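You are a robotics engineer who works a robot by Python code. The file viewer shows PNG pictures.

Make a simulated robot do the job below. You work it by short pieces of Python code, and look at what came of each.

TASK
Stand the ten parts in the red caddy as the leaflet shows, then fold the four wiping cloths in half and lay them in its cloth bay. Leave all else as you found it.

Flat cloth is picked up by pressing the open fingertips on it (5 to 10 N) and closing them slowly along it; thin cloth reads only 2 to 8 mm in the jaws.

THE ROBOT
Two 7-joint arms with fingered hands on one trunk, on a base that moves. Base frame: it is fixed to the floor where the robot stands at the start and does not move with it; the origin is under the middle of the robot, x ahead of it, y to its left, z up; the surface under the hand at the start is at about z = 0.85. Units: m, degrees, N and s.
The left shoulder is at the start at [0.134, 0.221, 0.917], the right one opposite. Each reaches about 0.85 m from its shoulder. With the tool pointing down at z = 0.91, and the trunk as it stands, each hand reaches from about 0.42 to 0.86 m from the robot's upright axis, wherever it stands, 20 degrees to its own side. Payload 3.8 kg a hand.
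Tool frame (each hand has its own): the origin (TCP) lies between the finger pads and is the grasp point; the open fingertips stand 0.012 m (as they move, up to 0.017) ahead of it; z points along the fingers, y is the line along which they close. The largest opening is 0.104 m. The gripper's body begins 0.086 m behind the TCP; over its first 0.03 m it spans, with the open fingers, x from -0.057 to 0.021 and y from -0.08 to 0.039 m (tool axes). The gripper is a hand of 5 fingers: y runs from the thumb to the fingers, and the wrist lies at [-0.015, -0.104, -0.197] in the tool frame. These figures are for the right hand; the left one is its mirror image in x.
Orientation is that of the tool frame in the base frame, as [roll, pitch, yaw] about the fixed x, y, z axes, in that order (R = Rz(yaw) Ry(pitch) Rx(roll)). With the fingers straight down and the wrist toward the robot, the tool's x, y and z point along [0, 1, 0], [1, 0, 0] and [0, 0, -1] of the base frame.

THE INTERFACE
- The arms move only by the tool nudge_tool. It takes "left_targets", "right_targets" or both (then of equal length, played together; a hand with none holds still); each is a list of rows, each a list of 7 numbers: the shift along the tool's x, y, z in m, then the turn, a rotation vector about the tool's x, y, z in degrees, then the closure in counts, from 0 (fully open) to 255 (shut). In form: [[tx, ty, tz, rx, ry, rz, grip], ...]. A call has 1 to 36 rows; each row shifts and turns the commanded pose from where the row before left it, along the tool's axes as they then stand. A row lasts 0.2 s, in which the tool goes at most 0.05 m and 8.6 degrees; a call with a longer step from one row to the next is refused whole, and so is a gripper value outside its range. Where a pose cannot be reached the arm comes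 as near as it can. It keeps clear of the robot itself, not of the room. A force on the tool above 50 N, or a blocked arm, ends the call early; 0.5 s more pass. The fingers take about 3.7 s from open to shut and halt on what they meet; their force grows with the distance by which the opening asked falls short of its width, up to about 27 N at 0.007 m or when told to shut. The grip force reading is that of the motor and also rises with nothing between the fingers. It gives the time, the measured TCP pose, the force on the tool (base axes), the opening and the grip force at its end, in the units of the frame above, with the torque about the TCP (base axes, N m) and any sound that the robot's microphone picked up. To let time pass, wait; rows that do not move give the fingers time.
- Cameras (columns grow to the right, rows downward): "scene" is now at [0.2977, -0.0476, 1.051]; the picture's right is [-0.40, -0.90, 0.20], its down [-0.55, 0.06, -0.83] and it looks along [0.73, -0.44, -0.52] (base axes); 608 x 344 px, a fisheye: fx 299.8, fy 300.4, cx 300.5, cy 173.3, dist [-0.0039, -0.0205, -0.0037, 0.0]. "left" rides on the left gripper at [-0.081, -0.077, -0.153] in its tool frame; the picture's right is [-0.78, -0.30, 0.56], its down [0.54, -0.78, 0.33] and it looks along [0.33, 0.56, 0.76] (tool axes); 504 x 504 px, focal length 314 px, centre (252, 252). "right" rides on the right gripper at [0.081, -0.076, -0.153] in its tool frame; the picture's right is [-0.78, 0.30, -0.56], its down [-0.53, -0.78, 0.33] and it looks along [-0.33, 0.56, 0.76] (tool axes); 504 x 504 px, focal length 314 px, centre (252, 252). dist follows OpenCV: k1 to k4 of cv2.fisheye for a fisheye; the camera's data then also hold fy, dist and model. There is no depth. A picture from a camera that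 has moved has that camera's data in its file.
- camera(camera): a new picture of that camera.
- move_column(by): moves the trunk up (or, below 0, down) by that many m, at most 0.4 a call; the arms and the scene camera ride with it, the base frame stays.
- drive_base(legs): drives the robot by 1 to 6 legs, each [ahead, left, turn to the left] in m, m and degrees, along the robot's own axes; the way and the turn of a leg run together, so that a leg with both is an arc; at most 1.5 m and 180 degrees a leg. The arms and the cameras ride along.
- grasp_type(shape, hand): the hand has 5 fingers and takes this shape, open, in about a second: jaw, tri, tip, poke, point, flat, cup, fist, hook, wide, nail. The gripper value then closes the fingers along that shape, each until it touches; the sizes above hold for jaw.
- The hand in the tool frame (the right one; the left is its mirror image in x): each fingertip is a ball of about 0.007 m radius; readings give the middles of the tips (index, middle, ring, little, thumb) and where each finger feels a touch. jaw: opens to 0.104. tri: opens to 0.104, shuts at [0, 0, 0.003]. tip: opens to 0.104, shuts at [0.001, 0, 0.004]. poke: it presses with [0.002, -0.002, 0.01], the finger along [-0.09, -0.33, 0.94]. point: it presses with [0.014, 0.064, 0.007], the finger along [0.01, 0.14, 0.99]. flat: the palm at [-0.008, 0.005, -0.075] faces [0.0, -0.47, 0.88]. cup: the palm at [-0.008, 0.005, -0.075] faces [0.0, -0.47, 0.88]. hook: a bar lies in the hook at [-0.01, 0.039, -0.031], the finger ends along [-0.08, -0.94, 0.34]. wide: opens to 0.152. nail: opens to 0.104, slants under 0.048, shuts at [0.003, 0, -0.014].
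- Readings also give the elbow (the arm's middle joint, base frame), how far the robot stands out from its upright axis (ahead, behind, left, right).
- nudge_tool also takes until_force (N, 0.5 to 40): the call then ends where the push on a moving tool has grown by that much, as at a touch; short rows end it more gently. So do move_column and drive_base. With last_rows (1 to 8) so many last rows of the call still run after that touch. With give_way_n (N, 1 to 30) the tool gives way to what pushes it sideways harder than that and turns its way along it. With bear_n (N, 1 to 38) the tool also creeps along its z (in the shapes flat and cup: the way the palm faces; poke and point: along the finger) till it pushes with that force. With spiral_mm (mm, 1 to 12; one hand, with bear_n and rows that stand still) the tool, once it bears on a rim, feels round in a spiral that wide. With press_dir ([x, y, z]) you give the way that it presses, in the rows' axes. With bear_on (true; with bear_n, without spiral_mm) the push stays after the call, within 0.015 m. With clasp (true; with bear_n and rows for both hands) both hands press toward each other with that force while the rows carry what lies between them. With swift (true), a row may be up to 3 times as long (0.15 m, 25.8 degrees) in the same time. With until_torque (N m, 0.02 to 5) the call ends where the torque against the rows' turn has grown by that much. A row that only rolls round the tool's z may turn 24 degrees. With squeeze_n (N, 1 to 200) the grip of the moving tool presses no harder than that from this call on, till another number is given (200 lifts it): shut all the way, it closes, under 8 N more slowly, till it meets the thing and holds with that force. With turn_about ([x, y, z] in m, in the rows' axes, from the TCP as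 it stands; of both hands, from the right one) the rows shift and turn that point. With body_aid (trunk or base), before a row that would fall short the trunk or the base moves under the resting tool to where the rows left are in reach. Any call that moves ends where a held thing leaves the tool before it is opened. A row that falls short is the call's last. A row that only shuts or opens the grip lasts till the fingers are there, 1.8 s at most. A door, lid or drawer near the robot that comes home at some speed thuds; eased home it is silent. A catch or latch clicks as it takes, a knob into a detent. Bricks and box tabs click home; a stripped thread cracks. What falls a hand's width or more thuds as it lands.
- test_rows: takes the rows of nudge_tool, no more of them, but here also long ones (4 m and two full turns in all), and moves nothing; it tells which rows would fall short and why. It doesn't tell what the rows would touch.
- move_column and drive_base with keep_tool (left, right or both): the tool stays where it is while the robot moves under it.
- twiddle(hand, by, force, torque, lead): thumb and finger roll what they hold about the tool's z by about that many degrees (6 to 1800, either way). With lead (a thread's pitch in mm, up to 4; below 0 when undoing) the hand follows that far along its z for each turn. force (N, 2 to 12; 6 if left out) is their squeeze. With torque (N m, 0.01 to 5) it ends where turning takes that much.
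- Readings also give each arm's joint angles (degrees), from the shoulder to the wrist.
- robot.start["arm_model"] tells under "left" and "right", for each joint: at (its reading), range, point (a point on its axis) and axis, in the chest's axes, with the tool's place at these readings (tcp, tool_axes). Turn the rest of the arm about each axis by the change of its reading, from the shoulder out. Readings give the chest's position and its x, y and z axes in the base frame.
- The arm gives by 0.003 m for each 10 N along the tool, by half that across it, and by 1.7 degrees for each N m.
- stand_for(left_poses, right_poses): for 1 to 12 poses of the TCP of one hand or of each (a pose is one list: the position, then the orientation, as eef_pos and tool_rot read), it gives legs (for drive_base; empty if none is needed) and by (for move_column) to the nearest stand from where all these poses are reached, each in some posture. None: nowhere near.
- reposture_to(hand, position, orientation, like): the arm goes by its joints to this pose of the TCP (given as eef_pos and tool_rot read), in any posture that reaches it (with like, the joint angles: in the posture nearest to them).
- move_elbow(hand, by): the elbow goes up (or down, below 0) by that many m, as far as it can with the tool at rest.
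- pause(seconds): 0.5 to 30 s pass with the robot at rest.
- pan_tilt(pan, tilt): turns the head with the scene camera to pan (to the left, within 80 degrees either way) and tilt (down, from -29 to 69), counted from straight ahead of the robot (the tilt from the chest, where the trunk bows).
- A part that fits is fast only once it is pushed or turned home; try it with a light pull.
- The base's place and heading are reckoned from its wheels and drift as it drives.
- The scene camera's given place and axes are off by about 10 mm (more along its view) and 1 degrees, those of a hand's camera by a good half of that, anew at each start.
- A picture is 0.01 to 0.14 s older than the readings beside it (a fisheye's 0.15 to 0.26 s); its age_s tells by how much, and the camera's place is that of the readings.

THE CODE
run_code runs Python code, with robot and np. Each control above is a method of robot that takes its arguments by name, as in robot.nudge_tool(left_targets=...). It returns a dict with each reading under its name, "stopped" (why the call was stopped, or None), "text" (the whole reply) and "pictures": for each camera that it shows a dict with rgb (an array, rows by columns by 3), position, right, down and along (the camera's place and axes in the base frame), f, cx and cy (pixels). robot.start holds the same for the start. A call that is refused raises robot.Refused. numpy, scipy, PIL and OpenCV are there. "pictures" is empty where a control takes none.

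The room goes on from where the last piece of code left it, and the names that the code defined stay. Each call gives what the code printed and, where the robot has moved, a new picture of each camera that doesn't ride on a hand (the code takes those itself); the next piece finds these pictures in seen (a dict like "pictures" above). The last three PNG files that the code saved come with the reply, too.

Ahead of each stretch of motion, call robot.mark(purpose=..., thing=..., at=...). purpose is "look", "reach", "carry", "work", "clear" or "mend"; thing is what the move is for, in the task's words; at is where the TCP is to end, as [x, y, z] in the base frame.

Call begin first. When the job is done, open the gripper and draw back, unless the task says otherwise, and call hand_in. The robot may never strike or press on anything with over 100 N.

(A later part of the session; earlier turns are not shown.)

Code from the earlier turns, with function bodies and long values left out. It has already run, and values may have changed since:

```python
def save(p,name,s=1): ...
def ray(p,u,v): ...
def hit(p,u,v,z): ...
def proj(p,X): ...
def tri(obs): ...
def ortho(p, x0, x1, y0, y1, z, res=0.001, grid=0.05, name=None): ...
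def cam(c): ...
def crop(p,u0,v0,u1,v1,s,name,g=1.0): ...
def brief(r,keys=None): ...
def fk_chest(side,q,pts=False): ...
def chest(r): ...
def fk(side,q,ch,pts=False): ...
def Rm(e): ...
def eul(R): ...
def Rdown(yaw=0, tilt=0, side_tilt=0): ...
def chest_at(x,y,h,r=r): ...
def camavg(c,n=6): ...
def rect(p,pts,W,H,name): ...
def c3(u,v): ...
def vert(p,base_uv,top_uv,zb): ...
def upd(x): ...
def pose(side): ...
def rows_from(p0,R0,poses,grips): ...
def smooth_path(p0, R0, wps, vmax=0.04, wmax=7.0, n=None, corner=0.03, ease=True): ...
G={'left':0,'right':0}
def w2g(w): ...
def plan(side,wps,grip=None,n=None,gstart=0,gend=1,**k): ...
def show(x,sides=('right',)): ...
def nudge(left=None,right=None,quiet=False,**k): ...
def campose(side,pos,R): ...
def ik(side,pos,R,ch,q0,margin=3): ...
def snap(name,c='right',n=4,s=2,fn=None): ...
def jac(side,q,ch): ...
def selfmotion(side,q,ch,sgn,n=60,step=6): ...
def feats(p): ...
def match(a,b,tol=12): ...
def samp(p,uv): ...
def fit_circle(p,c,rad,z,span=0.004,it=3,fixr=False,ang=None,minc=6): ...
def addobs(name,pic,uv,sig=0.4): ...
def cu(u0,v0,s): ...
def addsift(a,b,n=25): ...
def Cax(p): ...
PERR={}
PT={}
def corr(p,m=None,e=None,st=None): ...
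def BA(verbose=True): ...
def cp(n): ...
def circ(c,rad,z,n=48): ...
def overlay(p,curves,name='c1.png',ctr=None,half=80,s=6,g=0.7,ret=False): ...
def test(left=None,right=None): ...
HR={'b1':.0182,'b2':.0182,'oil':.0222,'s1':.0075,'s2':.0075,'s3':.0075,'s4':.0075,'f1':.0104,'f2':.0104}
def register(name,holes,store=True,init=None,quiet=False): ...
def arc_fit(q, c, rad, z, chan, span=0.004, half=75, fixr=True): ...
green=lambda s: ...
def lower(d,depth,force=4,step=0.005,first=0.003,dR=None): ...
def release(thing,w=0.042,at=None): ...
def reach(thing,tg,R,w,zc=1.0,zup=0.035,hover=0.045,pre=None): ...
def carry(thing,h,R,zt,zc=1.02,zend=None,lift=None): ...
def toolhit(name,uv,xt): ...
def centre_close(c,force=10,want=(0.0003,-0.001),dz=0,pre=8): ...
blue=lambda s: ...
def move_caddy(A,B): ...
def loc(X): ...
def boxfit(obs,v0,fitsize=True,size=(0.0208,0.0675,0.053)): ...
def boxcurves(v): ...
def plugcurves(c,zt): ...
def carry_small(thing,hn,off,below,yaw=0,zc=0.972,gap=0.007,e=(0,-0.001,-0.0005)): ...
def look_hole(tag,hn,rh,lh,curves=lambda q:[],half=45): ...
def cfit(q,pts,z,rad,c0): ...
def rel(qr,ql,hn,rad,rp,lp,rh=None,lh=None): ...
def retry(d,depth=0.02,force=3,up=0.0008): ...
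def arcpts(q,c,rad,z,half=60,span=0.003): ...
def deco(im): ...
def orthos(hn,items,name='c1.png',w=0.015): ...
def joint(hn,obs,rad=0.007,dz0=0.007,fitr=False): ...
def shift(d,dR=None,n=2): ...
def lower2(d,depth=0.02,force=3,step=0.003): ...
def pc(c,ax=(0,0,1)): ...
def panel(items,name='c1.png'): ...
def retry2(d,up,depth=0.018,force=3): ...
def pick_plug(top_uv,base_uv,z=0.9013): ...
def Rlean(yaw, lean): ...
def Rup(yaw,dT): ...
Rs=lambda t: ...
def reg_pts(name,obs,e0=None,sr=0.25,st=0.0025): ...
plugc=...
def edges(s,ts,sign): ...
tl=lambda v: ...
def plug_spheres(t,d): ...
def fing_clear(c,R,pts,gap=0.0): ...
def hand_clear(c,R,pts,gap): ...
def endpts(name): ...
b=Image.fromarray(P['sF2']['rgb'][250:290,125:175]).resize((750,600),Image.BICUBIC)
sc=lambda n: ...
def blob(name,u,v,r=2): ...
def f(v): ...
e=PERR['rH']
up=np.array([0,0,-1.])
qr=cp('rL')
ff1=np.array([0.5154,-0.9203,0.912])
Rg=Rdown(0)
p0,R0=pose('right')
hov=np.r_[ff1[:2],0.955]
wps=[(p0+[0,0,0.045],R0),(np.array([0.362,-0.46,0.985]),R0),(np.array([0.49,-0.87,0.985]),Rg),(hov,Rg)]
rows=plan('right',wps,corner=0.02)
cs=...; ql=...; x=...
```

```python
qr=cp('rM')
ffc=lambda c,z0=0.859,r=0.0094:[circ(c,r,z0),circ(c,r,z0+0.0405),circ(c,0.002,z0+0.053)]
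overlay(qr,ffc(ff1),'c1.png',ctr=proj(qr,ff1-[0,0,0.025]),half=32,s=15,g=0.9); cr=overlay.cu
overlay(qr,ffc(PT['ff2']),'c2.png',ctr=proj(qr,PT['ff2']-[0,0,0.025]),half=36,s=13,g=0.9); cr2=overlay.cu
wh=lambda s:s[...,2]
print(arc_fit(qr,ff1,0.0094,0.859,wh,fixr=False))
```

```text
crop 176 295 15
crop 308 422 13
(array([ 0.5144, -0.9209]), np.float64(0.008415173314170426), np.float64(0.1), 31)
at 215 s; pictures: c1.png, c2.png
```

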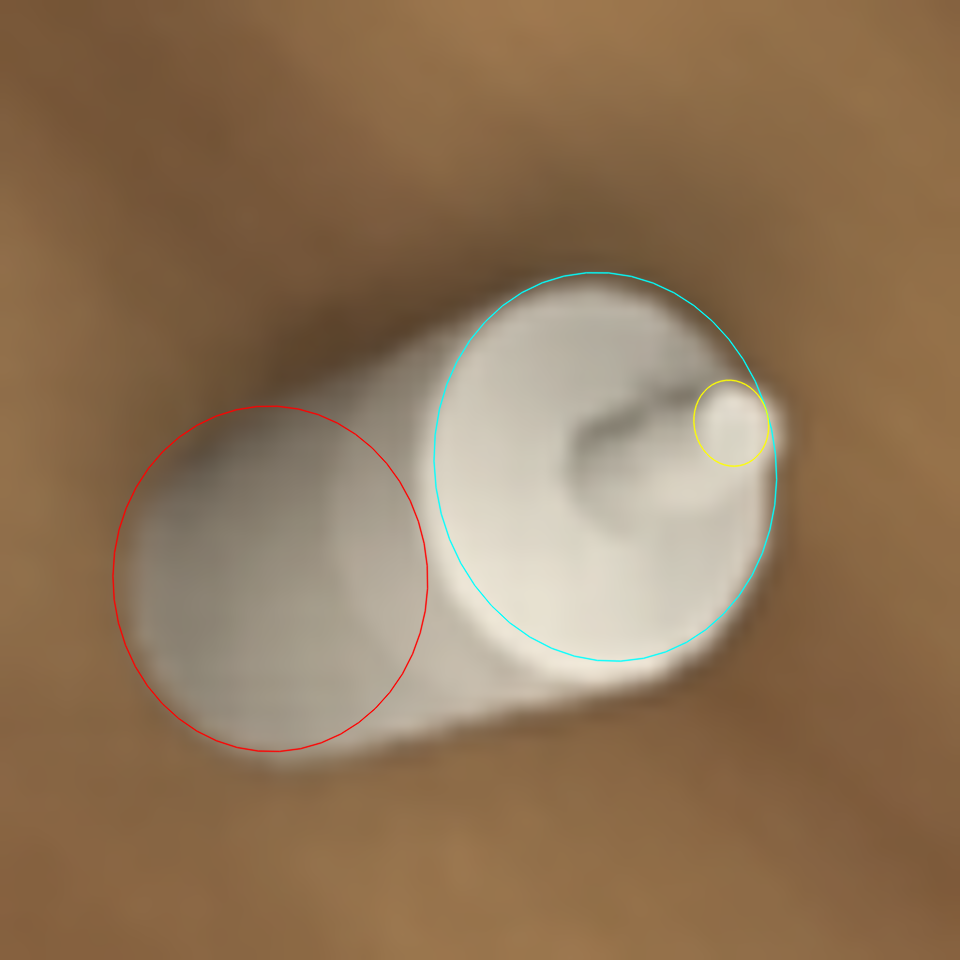

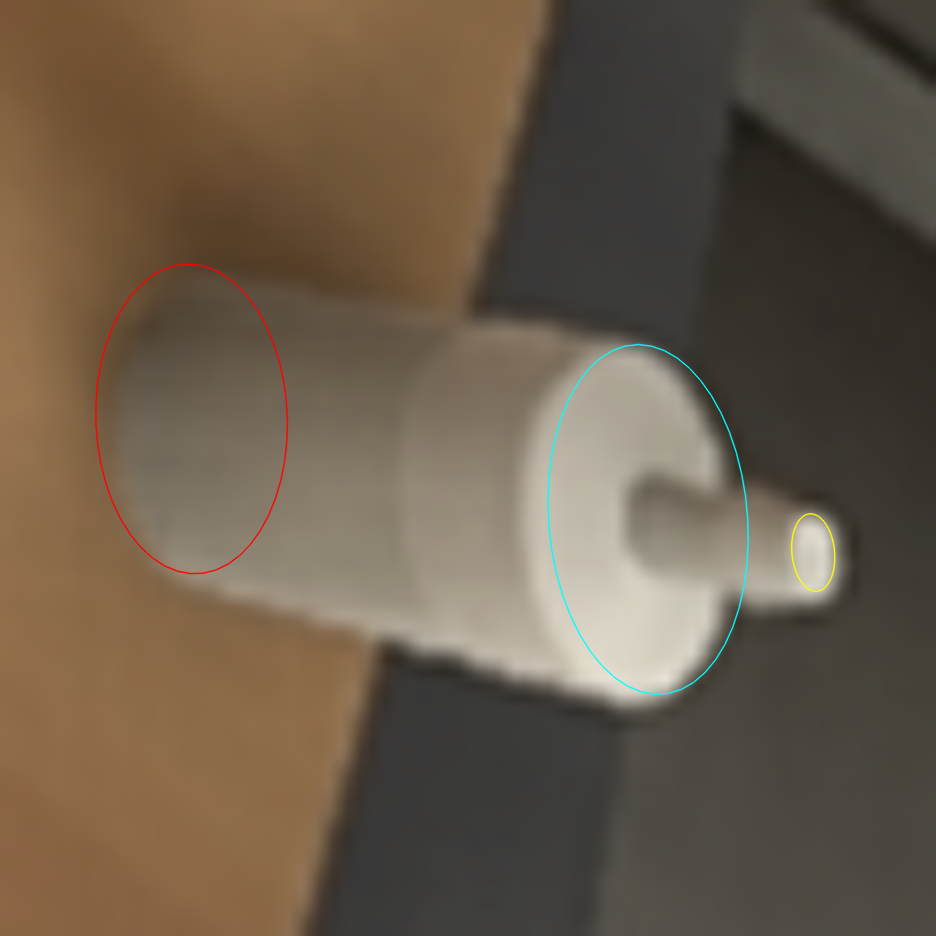

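```python
c=np.array([0.5147,-0.9210]); tg=np.r_[c-(Rg@np.array([0.0,-0.001,0]))[:2],0.8915]
rows=plan('right',[(tg,Rg)],grip=w2g(0.04),n=11,gend=0.9)
x=nudge(right=rows); print(x['right_fingertips'])
snap('rN',n=6,s=0); qr=cp('rN')
ffc=lambda c,z0=0.859,r=0.0096:[circ(c,r,z0+0.001),circ(c,r,z0+0.0385),circ(c,0.0025,z0+0.0525)]
overlay(qr,ffc(c),'c1.png',ctr=proj(qr,ff1-[0,0,0.025]),half=60,s=8,g=0.9); cr=overlay.cu
```

```text
t 218.3 stopped: None
right [0.516, -0.9205, 0.8911] [-179.9, 0.1, 89.8] F [0.4, 0.1, 0.2] T [-0.02, 0.05, -0.01] w 0.0403 gf 0.1 q [50.5, 45.7, -45.5, 83.5, 47.0, -60.6, 21.7]
  right joints allow a turn about the tool's z of : [110.0, -80.0]
[[0.0095, 0.026, 0.0035], [-0.0088, 0.0258, 0.0046], [-0.025, -0.0074, -0.0554], [-0.0369, -0.0077, -0.0622], [-0.0002, -0.0284, 0.0031]]
crop 194 255 8
at 218 s; pictures: scene, c1.png
```

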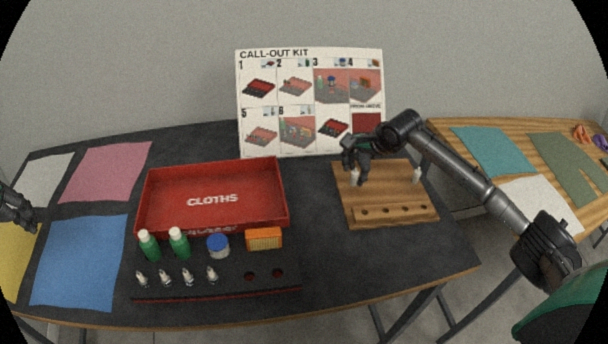

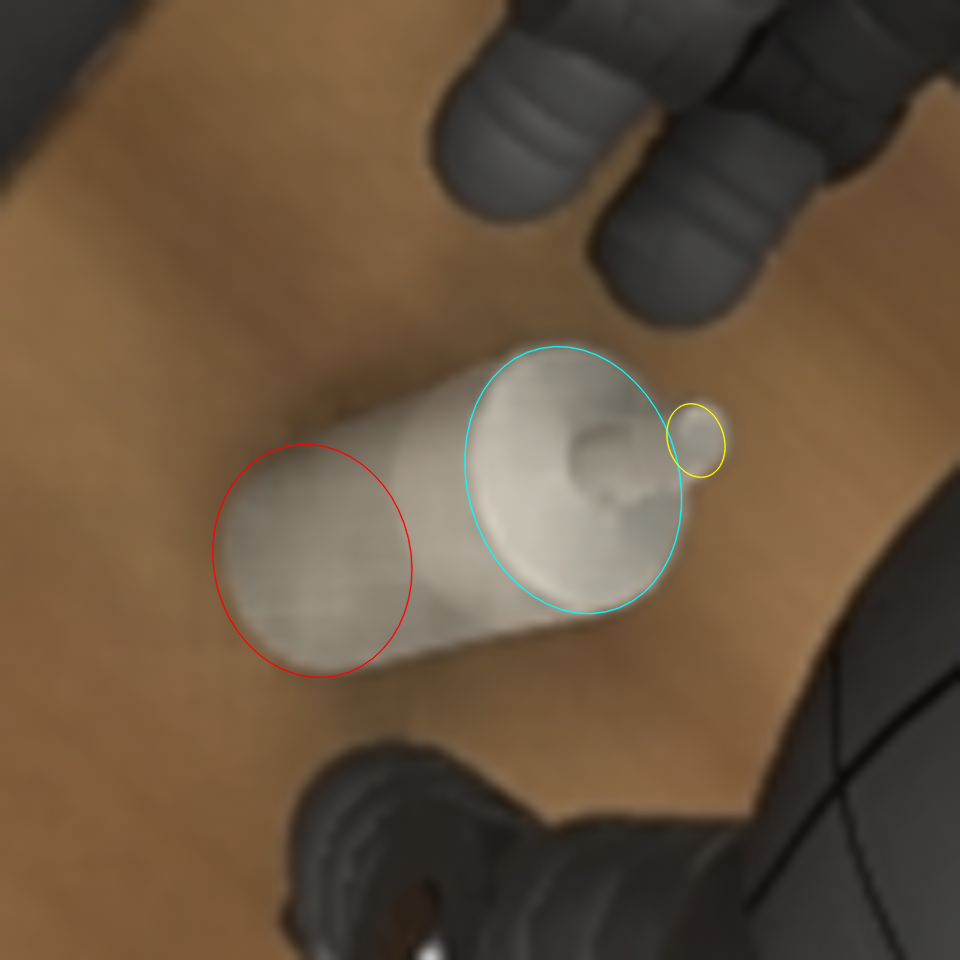

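```python
x=centre_close(c+[0.0001,0],force=10,want=(0.0002,-0.0003),pre=10); print(x['right_fingertips'])
snap('rO',n=6,s=0); qr=cp('rO')
overlay(qr,ffc(c),'c1.png',ctr=proj(qr,ff1-[0,0,0.025]),half=60,s=8,g=0.9); cr=overlay.cu
```

```text
shift [-0.0007 -0.0009  0.    ]
t 220.6 stopped: None
right [0.5151, -0.9212, 0.8905] [-179.8, 0.1, 89.8] F [0.1, -0.1, 0.1] T [0.01, 0.02, -0.01] w 0.0134 gf 8.7 q [50.3, 46.0, -45.5, 83.7, 47.1, -60.6, 21.7]
  left_mean force : [0.08, 0.24, -0.01]
  right_mean force : [0.15, -0.08, -0.03]
  right_touch : [[0.0058, 0.0066, 0.004], [-0.0052, 0.0078, 0.0034], None, None, [-0.0004, -0.01, 0.0033]]
  right joints allow a turn about the tool's z of : [110.0, -70.0]
[[0.0092, 0.0113, 0.0036], [-0.0089, 0.0121, 0.0034], [-0.0246, -0.0067, -0.0618], [-0.0358, -0.0066, -0.0671], [0.0007, -0.0152, 0.003]]
crop 195 254 8
at 221 s; pictures: scene, c1.png
```

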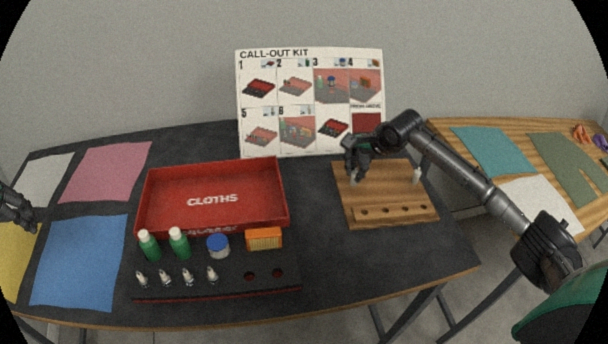

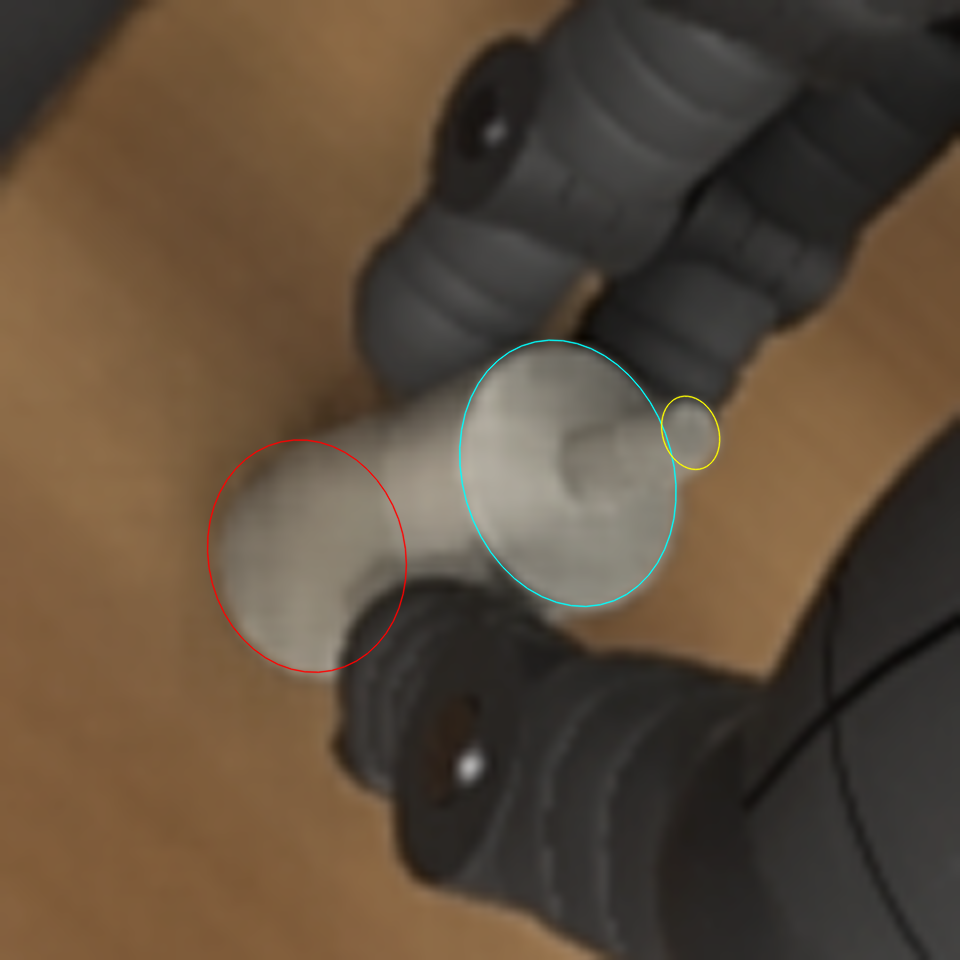

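```python
x=carry_small('fuel filter','f1',(0.0,-0.0007),0.0315,yaw=35,zc=0.972,gap=0.006,e=(0,0,0))
snap('rP',n=8,s=2); snap('lP','left',n=10,s=0)
qr=register('rP',['f2'],store=False); ql=register('lP',['f2'],store=False,init=PERR['lB'])
p0,R0=pose('right'); b=p0+R0@np.array([0,-0.0007,0.0315])
cs=[circ(PT['f1'],HR['f1'],PT['f1'][2])]+ffc(b,b[2])+[circ(PT['f2'],HR['f1'],PT['f2'][2])]
overlay(qr,cs,'c1.png',ctr=proj(qr,PT['f1']+[0,0,0.02]),half=50,s=10,g=0.55); cr=overlay.cu
overlay(ql,cs,'c2.png',ctr=proj(ql,PT['f1']+[0,0,0.02]),half=27,s=18,g=0.55); cl=overlay.cu
```

```text
rows 16
TEST: every row is in reach
t 224.3 stopped: None
right [0.3314, -0.6193, 0.9144] [179.9, 0.0, 125.1] F [0.0, 0.0, 0.0] T [-0.01, 0.0, -0.01] w 0.0115 gf 10.2 q [46.4, 36.4, -60.7, 123.7, 37.4, -74.4, 31.1]
  right_touch : [[0.0064, 0.0073, 0.0034], [-0.0047, 0.0076, 0.0036], None, None, [0.0016, -0.0094, 0.002]]
  right joints allow a turn about the tool's z of : [60.0, -210.0]
rP err deg [ 0.01  0.   -0.01] mm [-0.8  0.4 -0.6] n 1 res 0.01
Traceback (most recent call last):
  File "code129", line 3, in <module>
    qr=register('rP',['f2'],store=False); ql=register('lP',['f2'],store=False,init=PERR['lB'])
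                                             ~~~~~~~~^^^^^^^^^^^^^^^^^^^^^^^^^^^^^^^^^^^^^^^^^
  File "code25", line 15, in register
    s=least_squares(f,e,x_scale=1e-3); e=s.x
  File "code25", line 14, in f
    q=corr(p,None,e); return np.r_[np.concatenate([(proj(q,PT[h])-uv)/0.25 for h,uv in obs]),e[:3]/np.radians(0.25),e[3:]/0.0025]
                                   ~~~~~~~~~~~~~~^^^^^^^^^^^^^^^^^^^^^^^^^^^^^^^^^^^^^^^^^^^
ValueError: need at least one array to concatenate
at 224 s; pictures: scene, right.png
```

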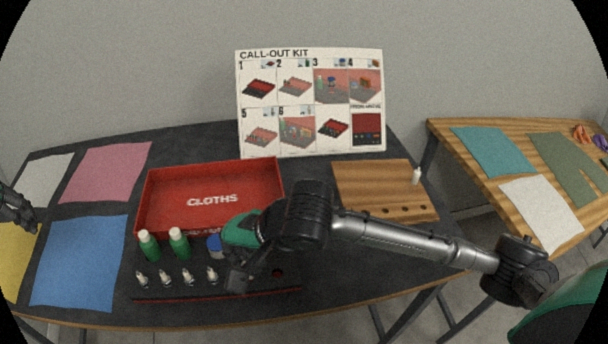

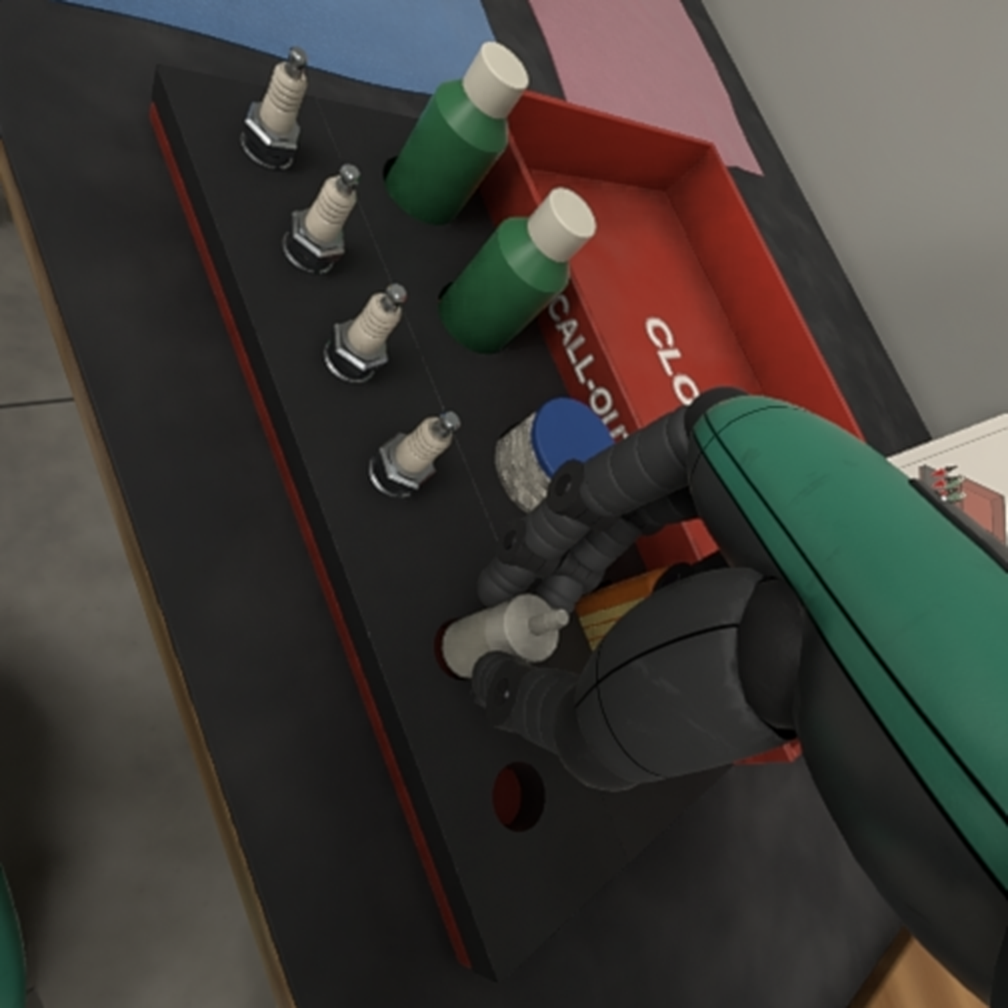

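```python
PERR['lP']=PERR['lB'].copy(); ql=cp('lP'); qr=cp('rP')
p0,R0=pose('right'); b=p0+R0@np.array([0,-0.0007,0.0315])+PERR['rP'][3:]
cs=[circ(PT['f1'],HR['f1'],PT['f1'][2])]+ffc(b,b[2])+[circ(PT['f2'],HR['f1'],PT['f2'][2])]
overlay(qr,cs,'c1.png',ctr=proj(qr,PT['f1']+[0,0,0.02]),half=45,s=11,g=0.55); cr=overlay.cu
overlay(ql,cs,'c2.png',ctr=proj(ql,PT['f1']+[0,0,0.02]),half=27,s=18,g=0.55); cl=overlay.cu
print((b-PT['f1'])*1000)
```

```text
crop 200 273 11
crop 303 22 18
[-1.643  0.201  4.848]
at 224 s; pictures: c1.png, c2.png
```

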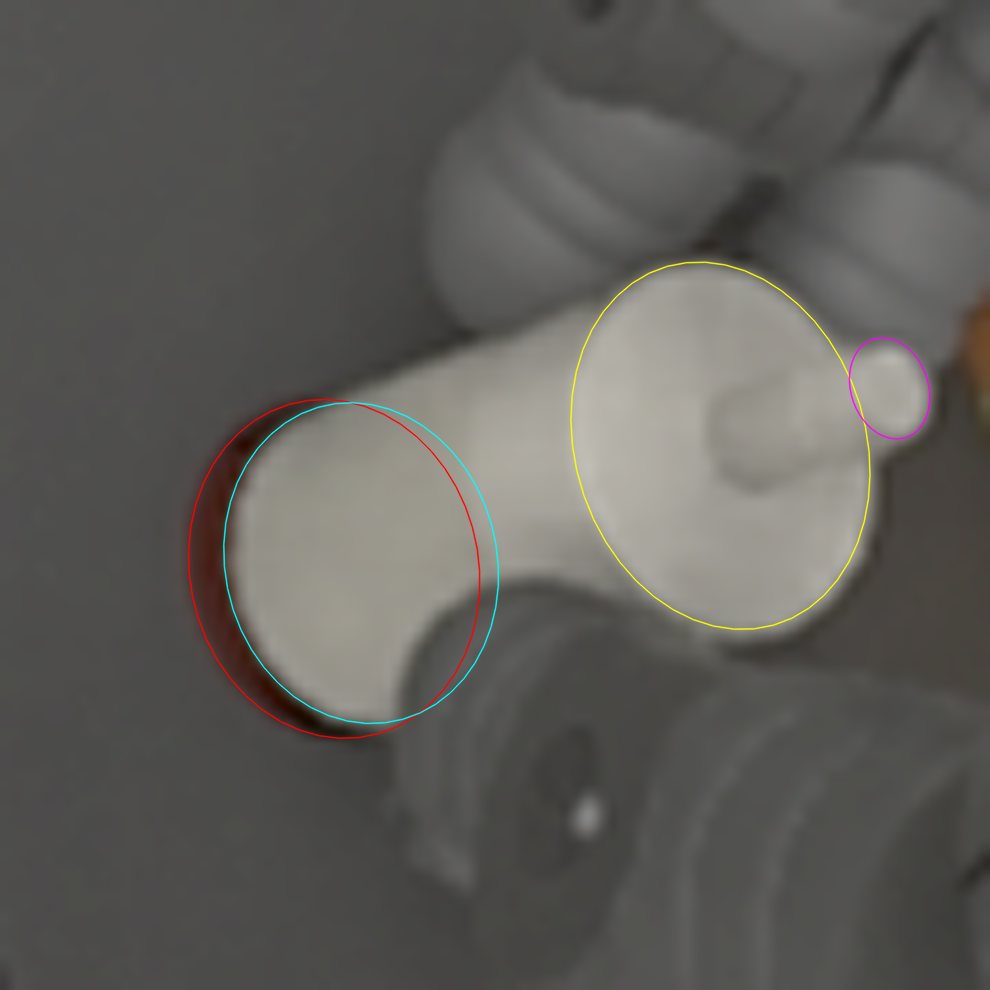

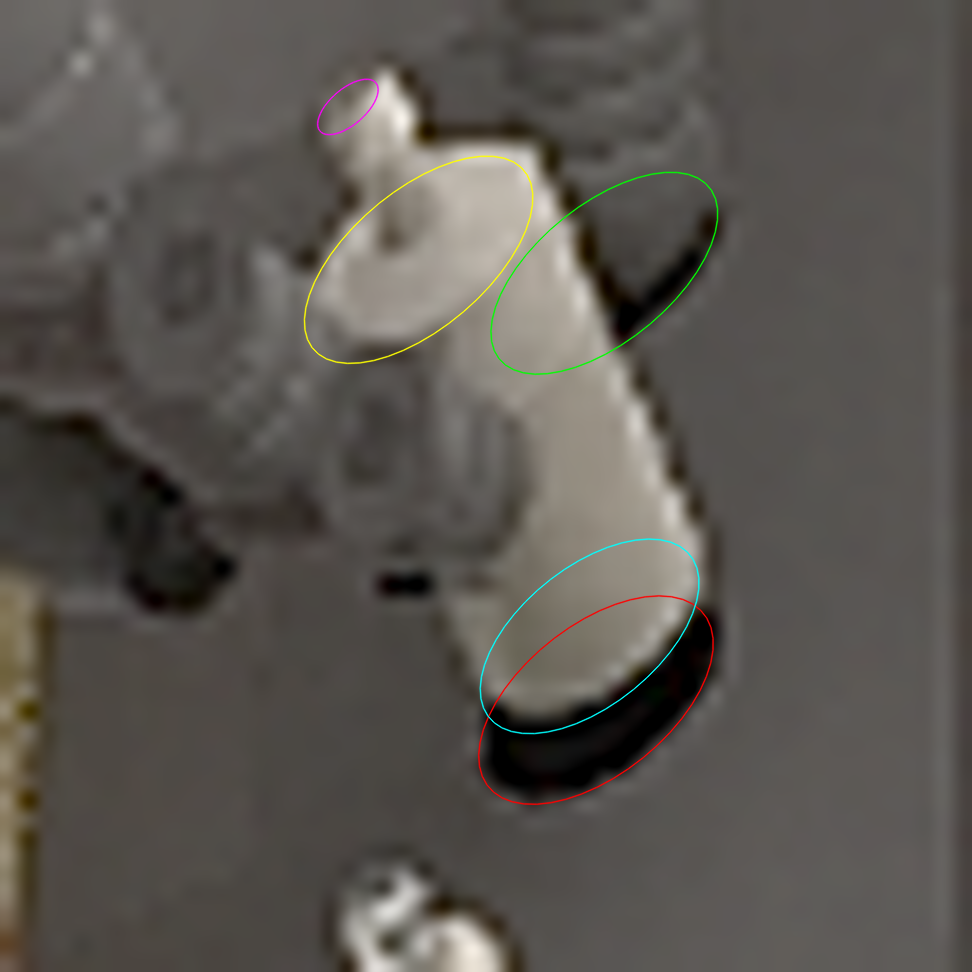

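```python
ql=reg_pts('lP',[(PT['f1'],proj(ql,PT['f1'])+np.array([3,-4])/18,0.05)],PERR['lP'],0.1,0.0005)
pr=[cr(*u) for u in [(300,415),(262,448),(240,495),(235,550),(243,610),(268,665),(305,700),(350,718)]]
pl_=[cl(*u) for u in [(495,700),(520,717),(560,713),(610,688),(655,650),(690,600)]]
v=joint('f1',[(qr,pr,1),(ql,pl_,0.5)],rad=0.0093,fitr=True)
X,res=tri([(qr,*cr(892,390)),(ql,*cl(368,100))]); print('nipple',(X-PT['f1'])*1000,res)
X,res=tri([(qr,*cr(724,452)),(ql,*cl(432,240))]); print('top',(X-PT['f1'])*1000,res)
v_=(PT['f1']-qr['position'])*[1,1,0]; v_/=np.linalg.norm(v_); print('view',v_)
```

```text
lP [-0.01 -0.02 -0.2 ] [ 0.4 -0.2  0.8] 0.27
offset x,y,dz,r (mm) [-1.86  0.18  7.    9.5 ] res 0.24
nipple [-2.3899  0.3224 57.3303] [array([-1.2,  0.2]), array([-0.5, -0.1])]
top [-2.6749 -0.0183 43.9376] [array([-0.4,  0.1]), array([-0.2, -0. ])]
view [ 0.9729 -0.2312 -0.    ]
at 224 s; pictures: none, as the robot has not moved
```

```python
pP=pose('right')[0].copy()
x=shift([0.002,-0.0001,-0.0032])
snap('rQ',n=8,s=0); snap('lQ','left',n=8,s=0); qr=register('rQ',['f2'],store=False,init=PERR['rP']); PERR['lQ']=PERR['lP'].copy(); ql=cp('lQ')
p0,R0=pose('right'); print('moved',(p0-pP)*1000); b=PT['f1']+[0,0,0.006+p0[2]-pP[2]]
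cs=[circ(PT['f1'],HR['f1'],PT['f1'][2])]+ffc(b,b[2],0.0095)
overlay(qr,cs,'c1.png',ctr=proj(qr,PT['f1']+[0,0,0.02]),half=45,s=11,g=0.55); cr=overlay.cu
overlay(ql,cs,'c2.png',ctr=proj(ql,PT['f1']+[0,0,0.02]),half=27,s=18,g=0.55); cl=overlay.cu
```

```text
t 224.9 stopped: None
right [0.3331, -0.6196, 0.911] [179.8, -0.1, 125.1] F [0.0, 0.1, -0.2] T [0.0, -0.01, -0.01] w 0.0115 gf 9.8 q [46.2, 36.4, -60.8, 123.1, 37.2, -73.8, 30.8]
  right_touch : [[0.007, 0.0071, 0.0039], [-0.0045, 0.0069, 0.0038], None, None, [0.0014, -0.009, 0.0031]]
  right joints allow a turn about the tool's z of : [60.0, -200.0]
rQ err deg [ 0.  0. -0.] mm [-0.1  0.4 -0.2] n 1 res 0.0
moved [ 1.7 -0.3 -3.4]
crop 200 274 11
crop 303 22 18
at 225 s; pictures: scene, c1.png, c2.png
```

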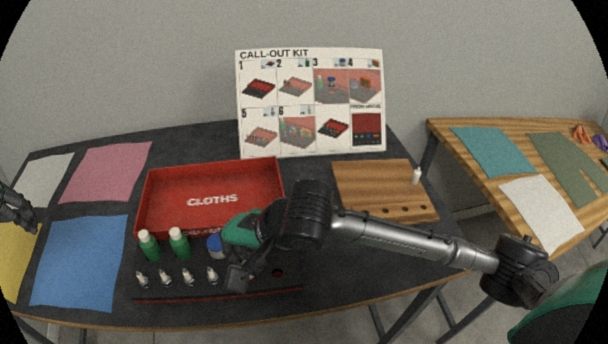

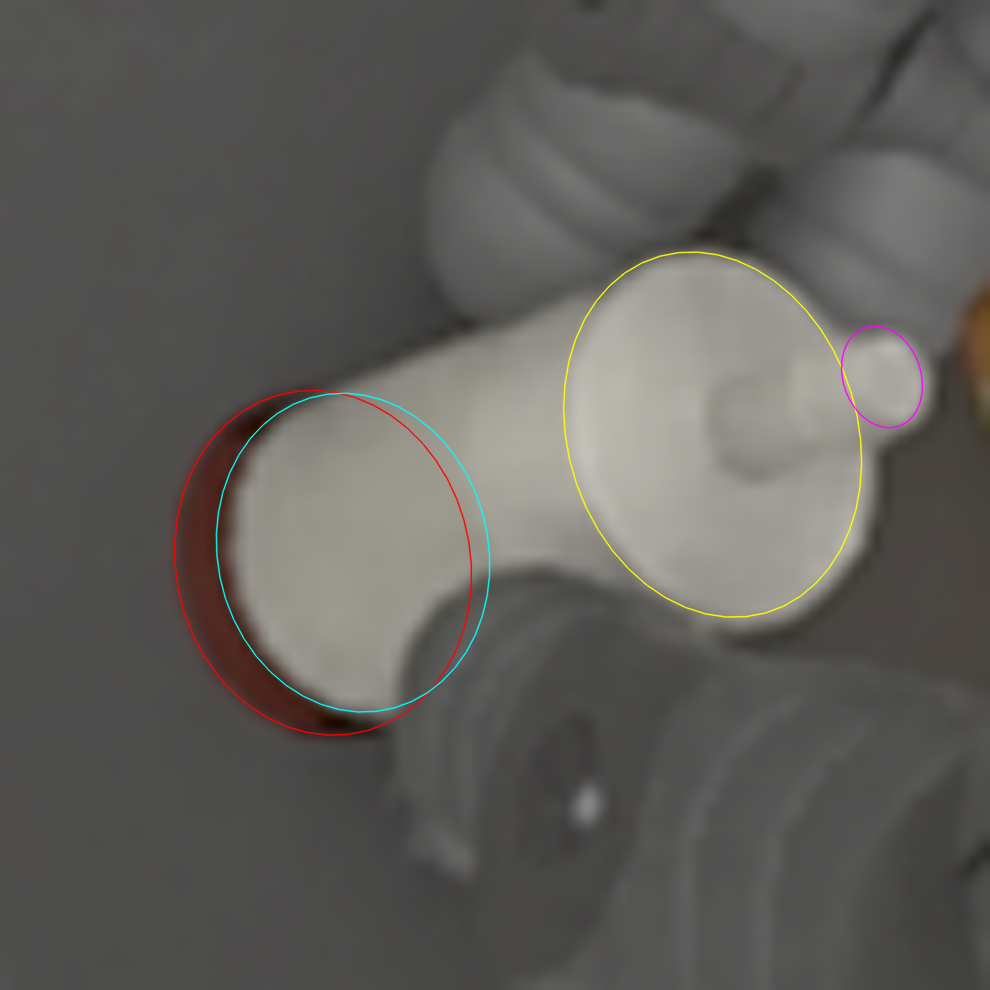

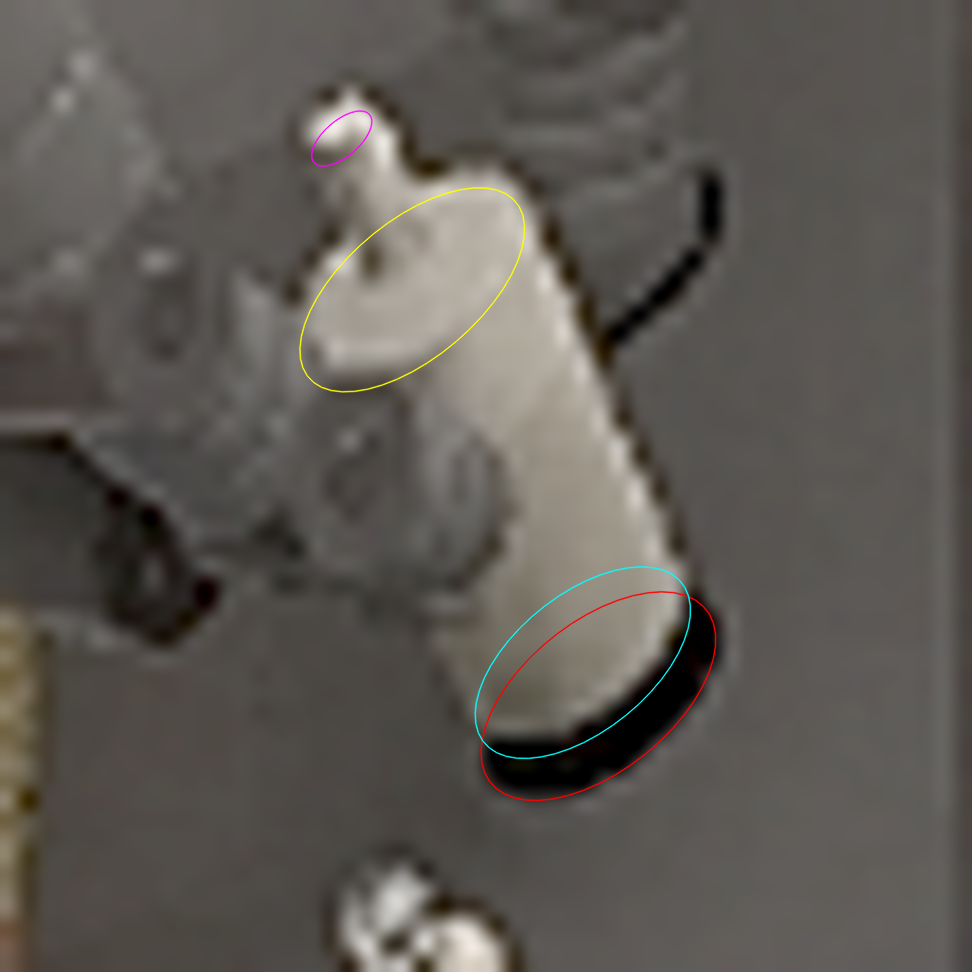

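```python
pr=[cr(*u) for u in [(300,405),(262,438),(240,485),(233,540),(243,602),(268,657),(305,693),(350,712)]]
pl_=[cl(*u) for u in [(487,728),(520,737),(560,731),(605,706),(650,665),(680,612)]]
v=joint('f1',[(qr,pr,1),(ql,pl_,0.5)],rad=0.0093,dz0=0.004,fitr=True)
d=-v[:2]; d=np.clip(d,-0.0008,0.0008)
x=lower2(d,depth=0.0195,force=7,step=0.0025); print(x['right_fingertips'])
snap('rR',n=6,s=0); snap('lR','left',n=8,s=0); qr=register('rR',['f2'],store=False,init=PERR['rQ']); PERR['lR']=PERR['lP'].copy(); ql=cp('lR')
b=PT['f1']+[0,0,-0.0135]; cs=[circ(PT['f1'],HR['f1'],PT['f1'][2])]+ffc(b,b[2],0.0095)[1:]
overlay(qr,cs,'c1.png',ctr=proj(qr,PT['f1']+[0,0,0.02]),half=45,s=11,g=0.55); cr=overlay.cu
overlay(ql,cs,'c2.png',ctr=proj(ql,PT['f1']+[0,0,0.02]),half=27,s=18,g=0.55); cl=overlay.cu
```

```text
offset x,y,dz,r (mm) [-0.18 -0.34  5.37  9.5 ] res 0.2
t 227.1 stopped: None
right [0.3339, -0.619, 0.893] [179.8, 0.0, 125.1] F [0.1, -0.3, 1.2] T [0.01, 0.01, 0.0] w 0.0115 gf 9.6 q [44.6, 36.4, -61.9, 121.7, 35.3, -71.5, 30.5]
  right_touch : [[0.0075, 0.0067, 0.0039], [-0.0056, 0.0068, 0.0037], None, None, [0.0012, -0.0098, 0.0036]]
  right joints allow a turn about the tool's z of : [60.0, -200.0]
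[[0.0092, 0.0113, 0.0036], [-0.0092, 0.0109, 0.0037], [-0.0253, -0.0042, -0.0655], [-0.0367, -0.0052, -0.0704], [0.0007, -0.0143, 0.0029]]
rR err deg [ 0.  0. -0.] mm [-0.5  0.3 -0.4] n 1 res 0.0
crop 217 269 11
crop 303 22 18
at 227 s; pictures: scene, c1.png, c2.png
```

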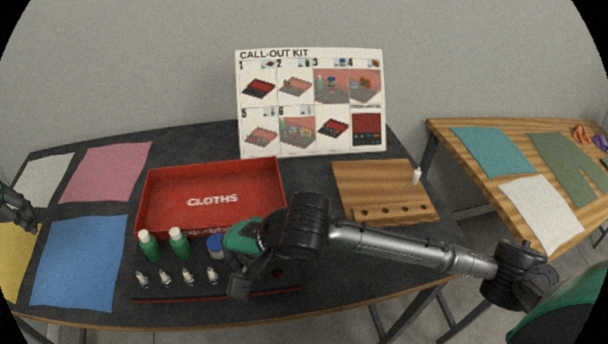

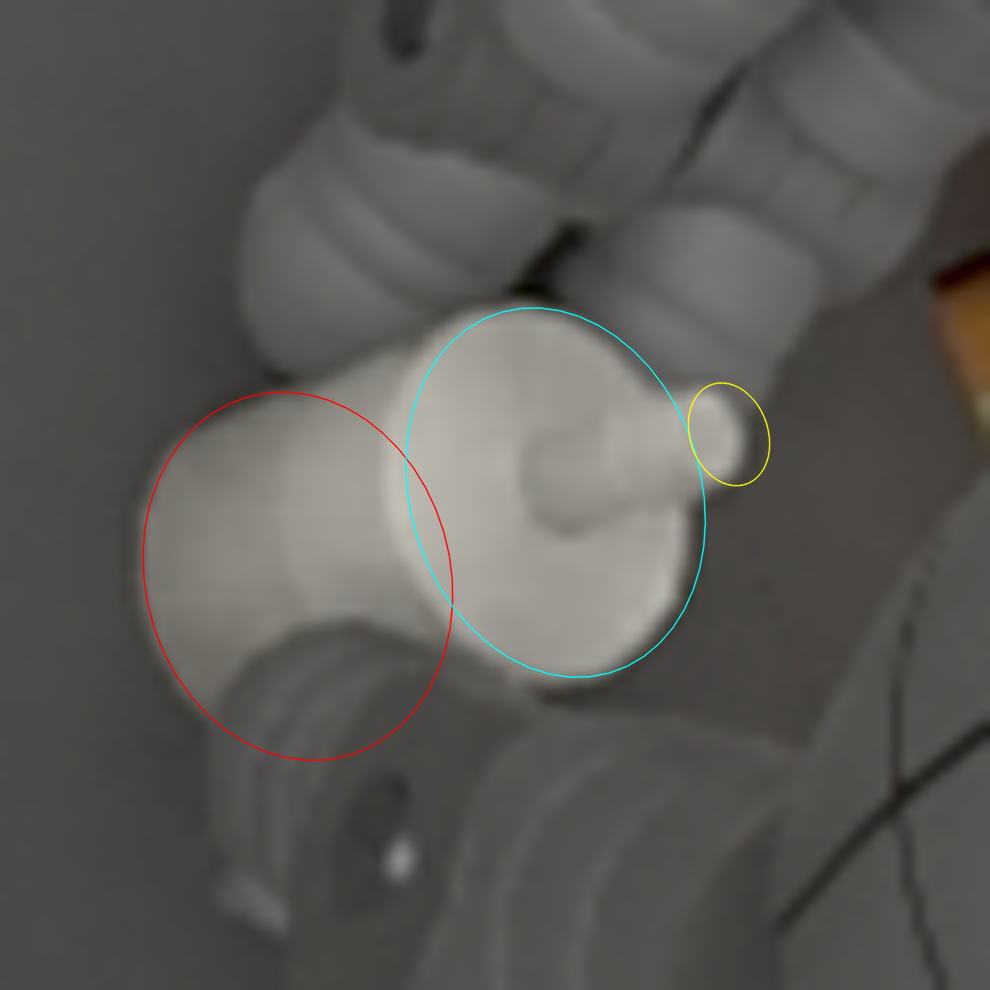

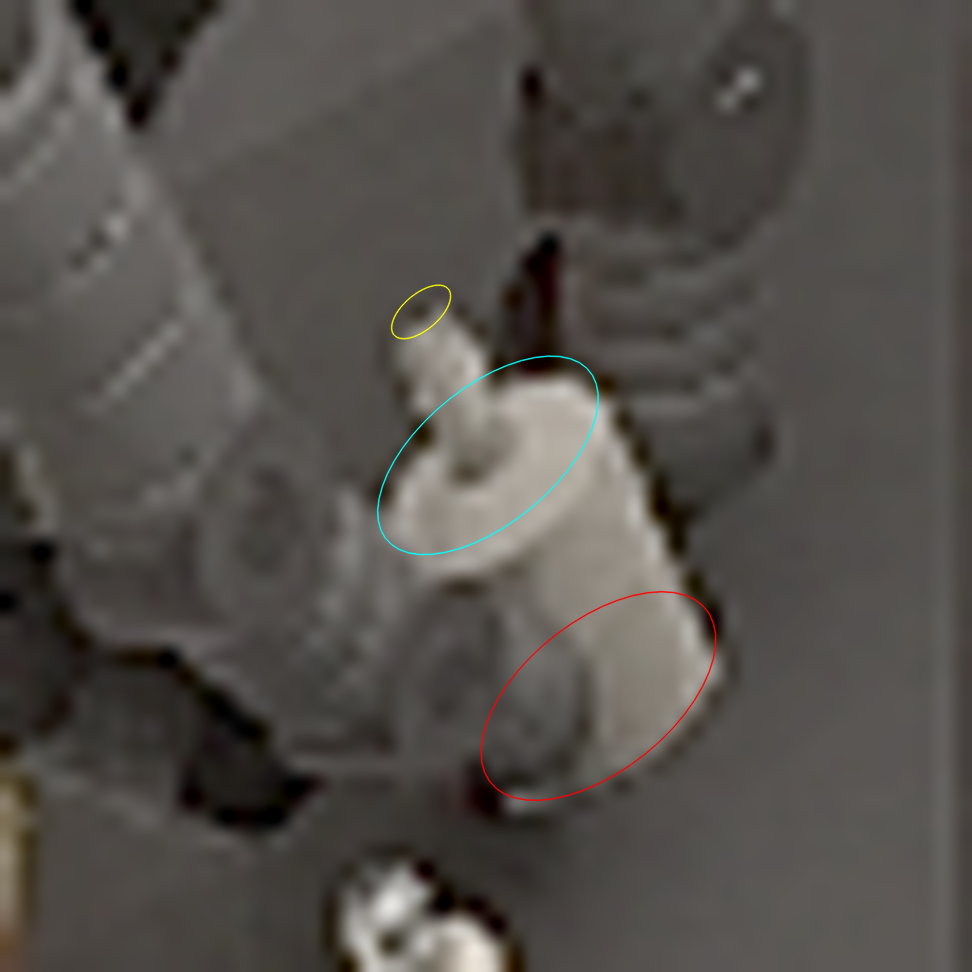

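```python
x=nudge(right=[[0,0,0.0012,0,0,0,255]]*3,until_force=4)
print('z',x['right_eef_pos'][2])
if x['right_ft_force'][2]>2.5 or x['stopped']:
    release('fuel filter',w=0.034)
    ff2=np.array([0.4697,-1.0825]); Rg2=Rdown(-10); tg=np.r_[ff2-(Rg2@np.array([0.0002,-0.0003,0]))[:2],0.8915]
    x=reach('fuel filter',tg,Rg2,0.042,zc=0.975,zup=0.04,hover=0.045)
    if x:
        print(x['right_fingertips']); snap('rS',n=6,s=0); qr=cp('rS')
        overlay(qr,ffc(ff2),'c1.png',ctr=proj(qr,np.r_[ff2,0.887]),half=60,s=8,g=0.9); cr=overlay.cu
        snap('lS','left',n=8,s=0); PERR['lS']=PERR['lP'].copy(); ql=cp('lS'); b=PT['f1']+[0,0,-0.0155]
        overlay(ql,[circ(PT['f1'],HR['f1'],PT['f1'][2])]+ffc(b,b[2],0.0095)[1:]+[circ(PT['f2'],HR['f1'],PT['f2'][2])],'c2.png',ctr=proj(ql,PT['f1']+[0,0,0.02]),half=27,s=18,g=0.55); cl=overlay.cu
```

```text
t 228.5 stopped: stopped in row 3 (right hand): the force on the tool changed by as much as was asked; the commanded pose now lies on the row's line, as far along as the tool got
right [0.3338, -0.6188, 0.8926] [179.9, 0.0, 125.1] F [0.0, -0.1, 1.9] T [-0.01, 0.01, -0.01] w 0.0115 gf 9.9 q [44.5, 36.3, -61.9, 121.6, 35.2, -71.5, 30.5]
  right_touch : [[0.0061, 0.0076, 0.0029], [-0.0056, 0.0067, 0.0024], None, None, [-0.0003, -0.0103, 0.0034]]
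  right joints allow a turn about the tool's z of : [60.0, -200.0]
  stopped in row 3 (right hand) : the force on the tool changed by as much as was asked; the commanded pose now lies on the row's line, as far along as the tool got
z 0.8926
rows 21
TEST: every row is in reach
t 234.9 stopped: None
right [0.4706, -1.0829, 0.8929] [179.8, 0.4, 80.2] F [0.0, -0.1, -0.2] T [0.02, -0.02, 0.0] w 0.0412 gf 0.1 q [44.1, 60.4, -38.8, 78.5, 58.3, -53.7, 14.2]
  right joints allow a turn about the tool's z of : [110.0, -60.0]
[[0.0087, 0.0276, 0.0042], [-0.008, 0.028, 0.0049], [-0.025, -0.0067, -0.0548], [-0.0361, -0.0077, -0.062], [-0.0005, -0.0291, 0.003]]
crop 192 256 8
crop 303 22 18
at 235 s; pictures: scene, c1.png, c2.png
```

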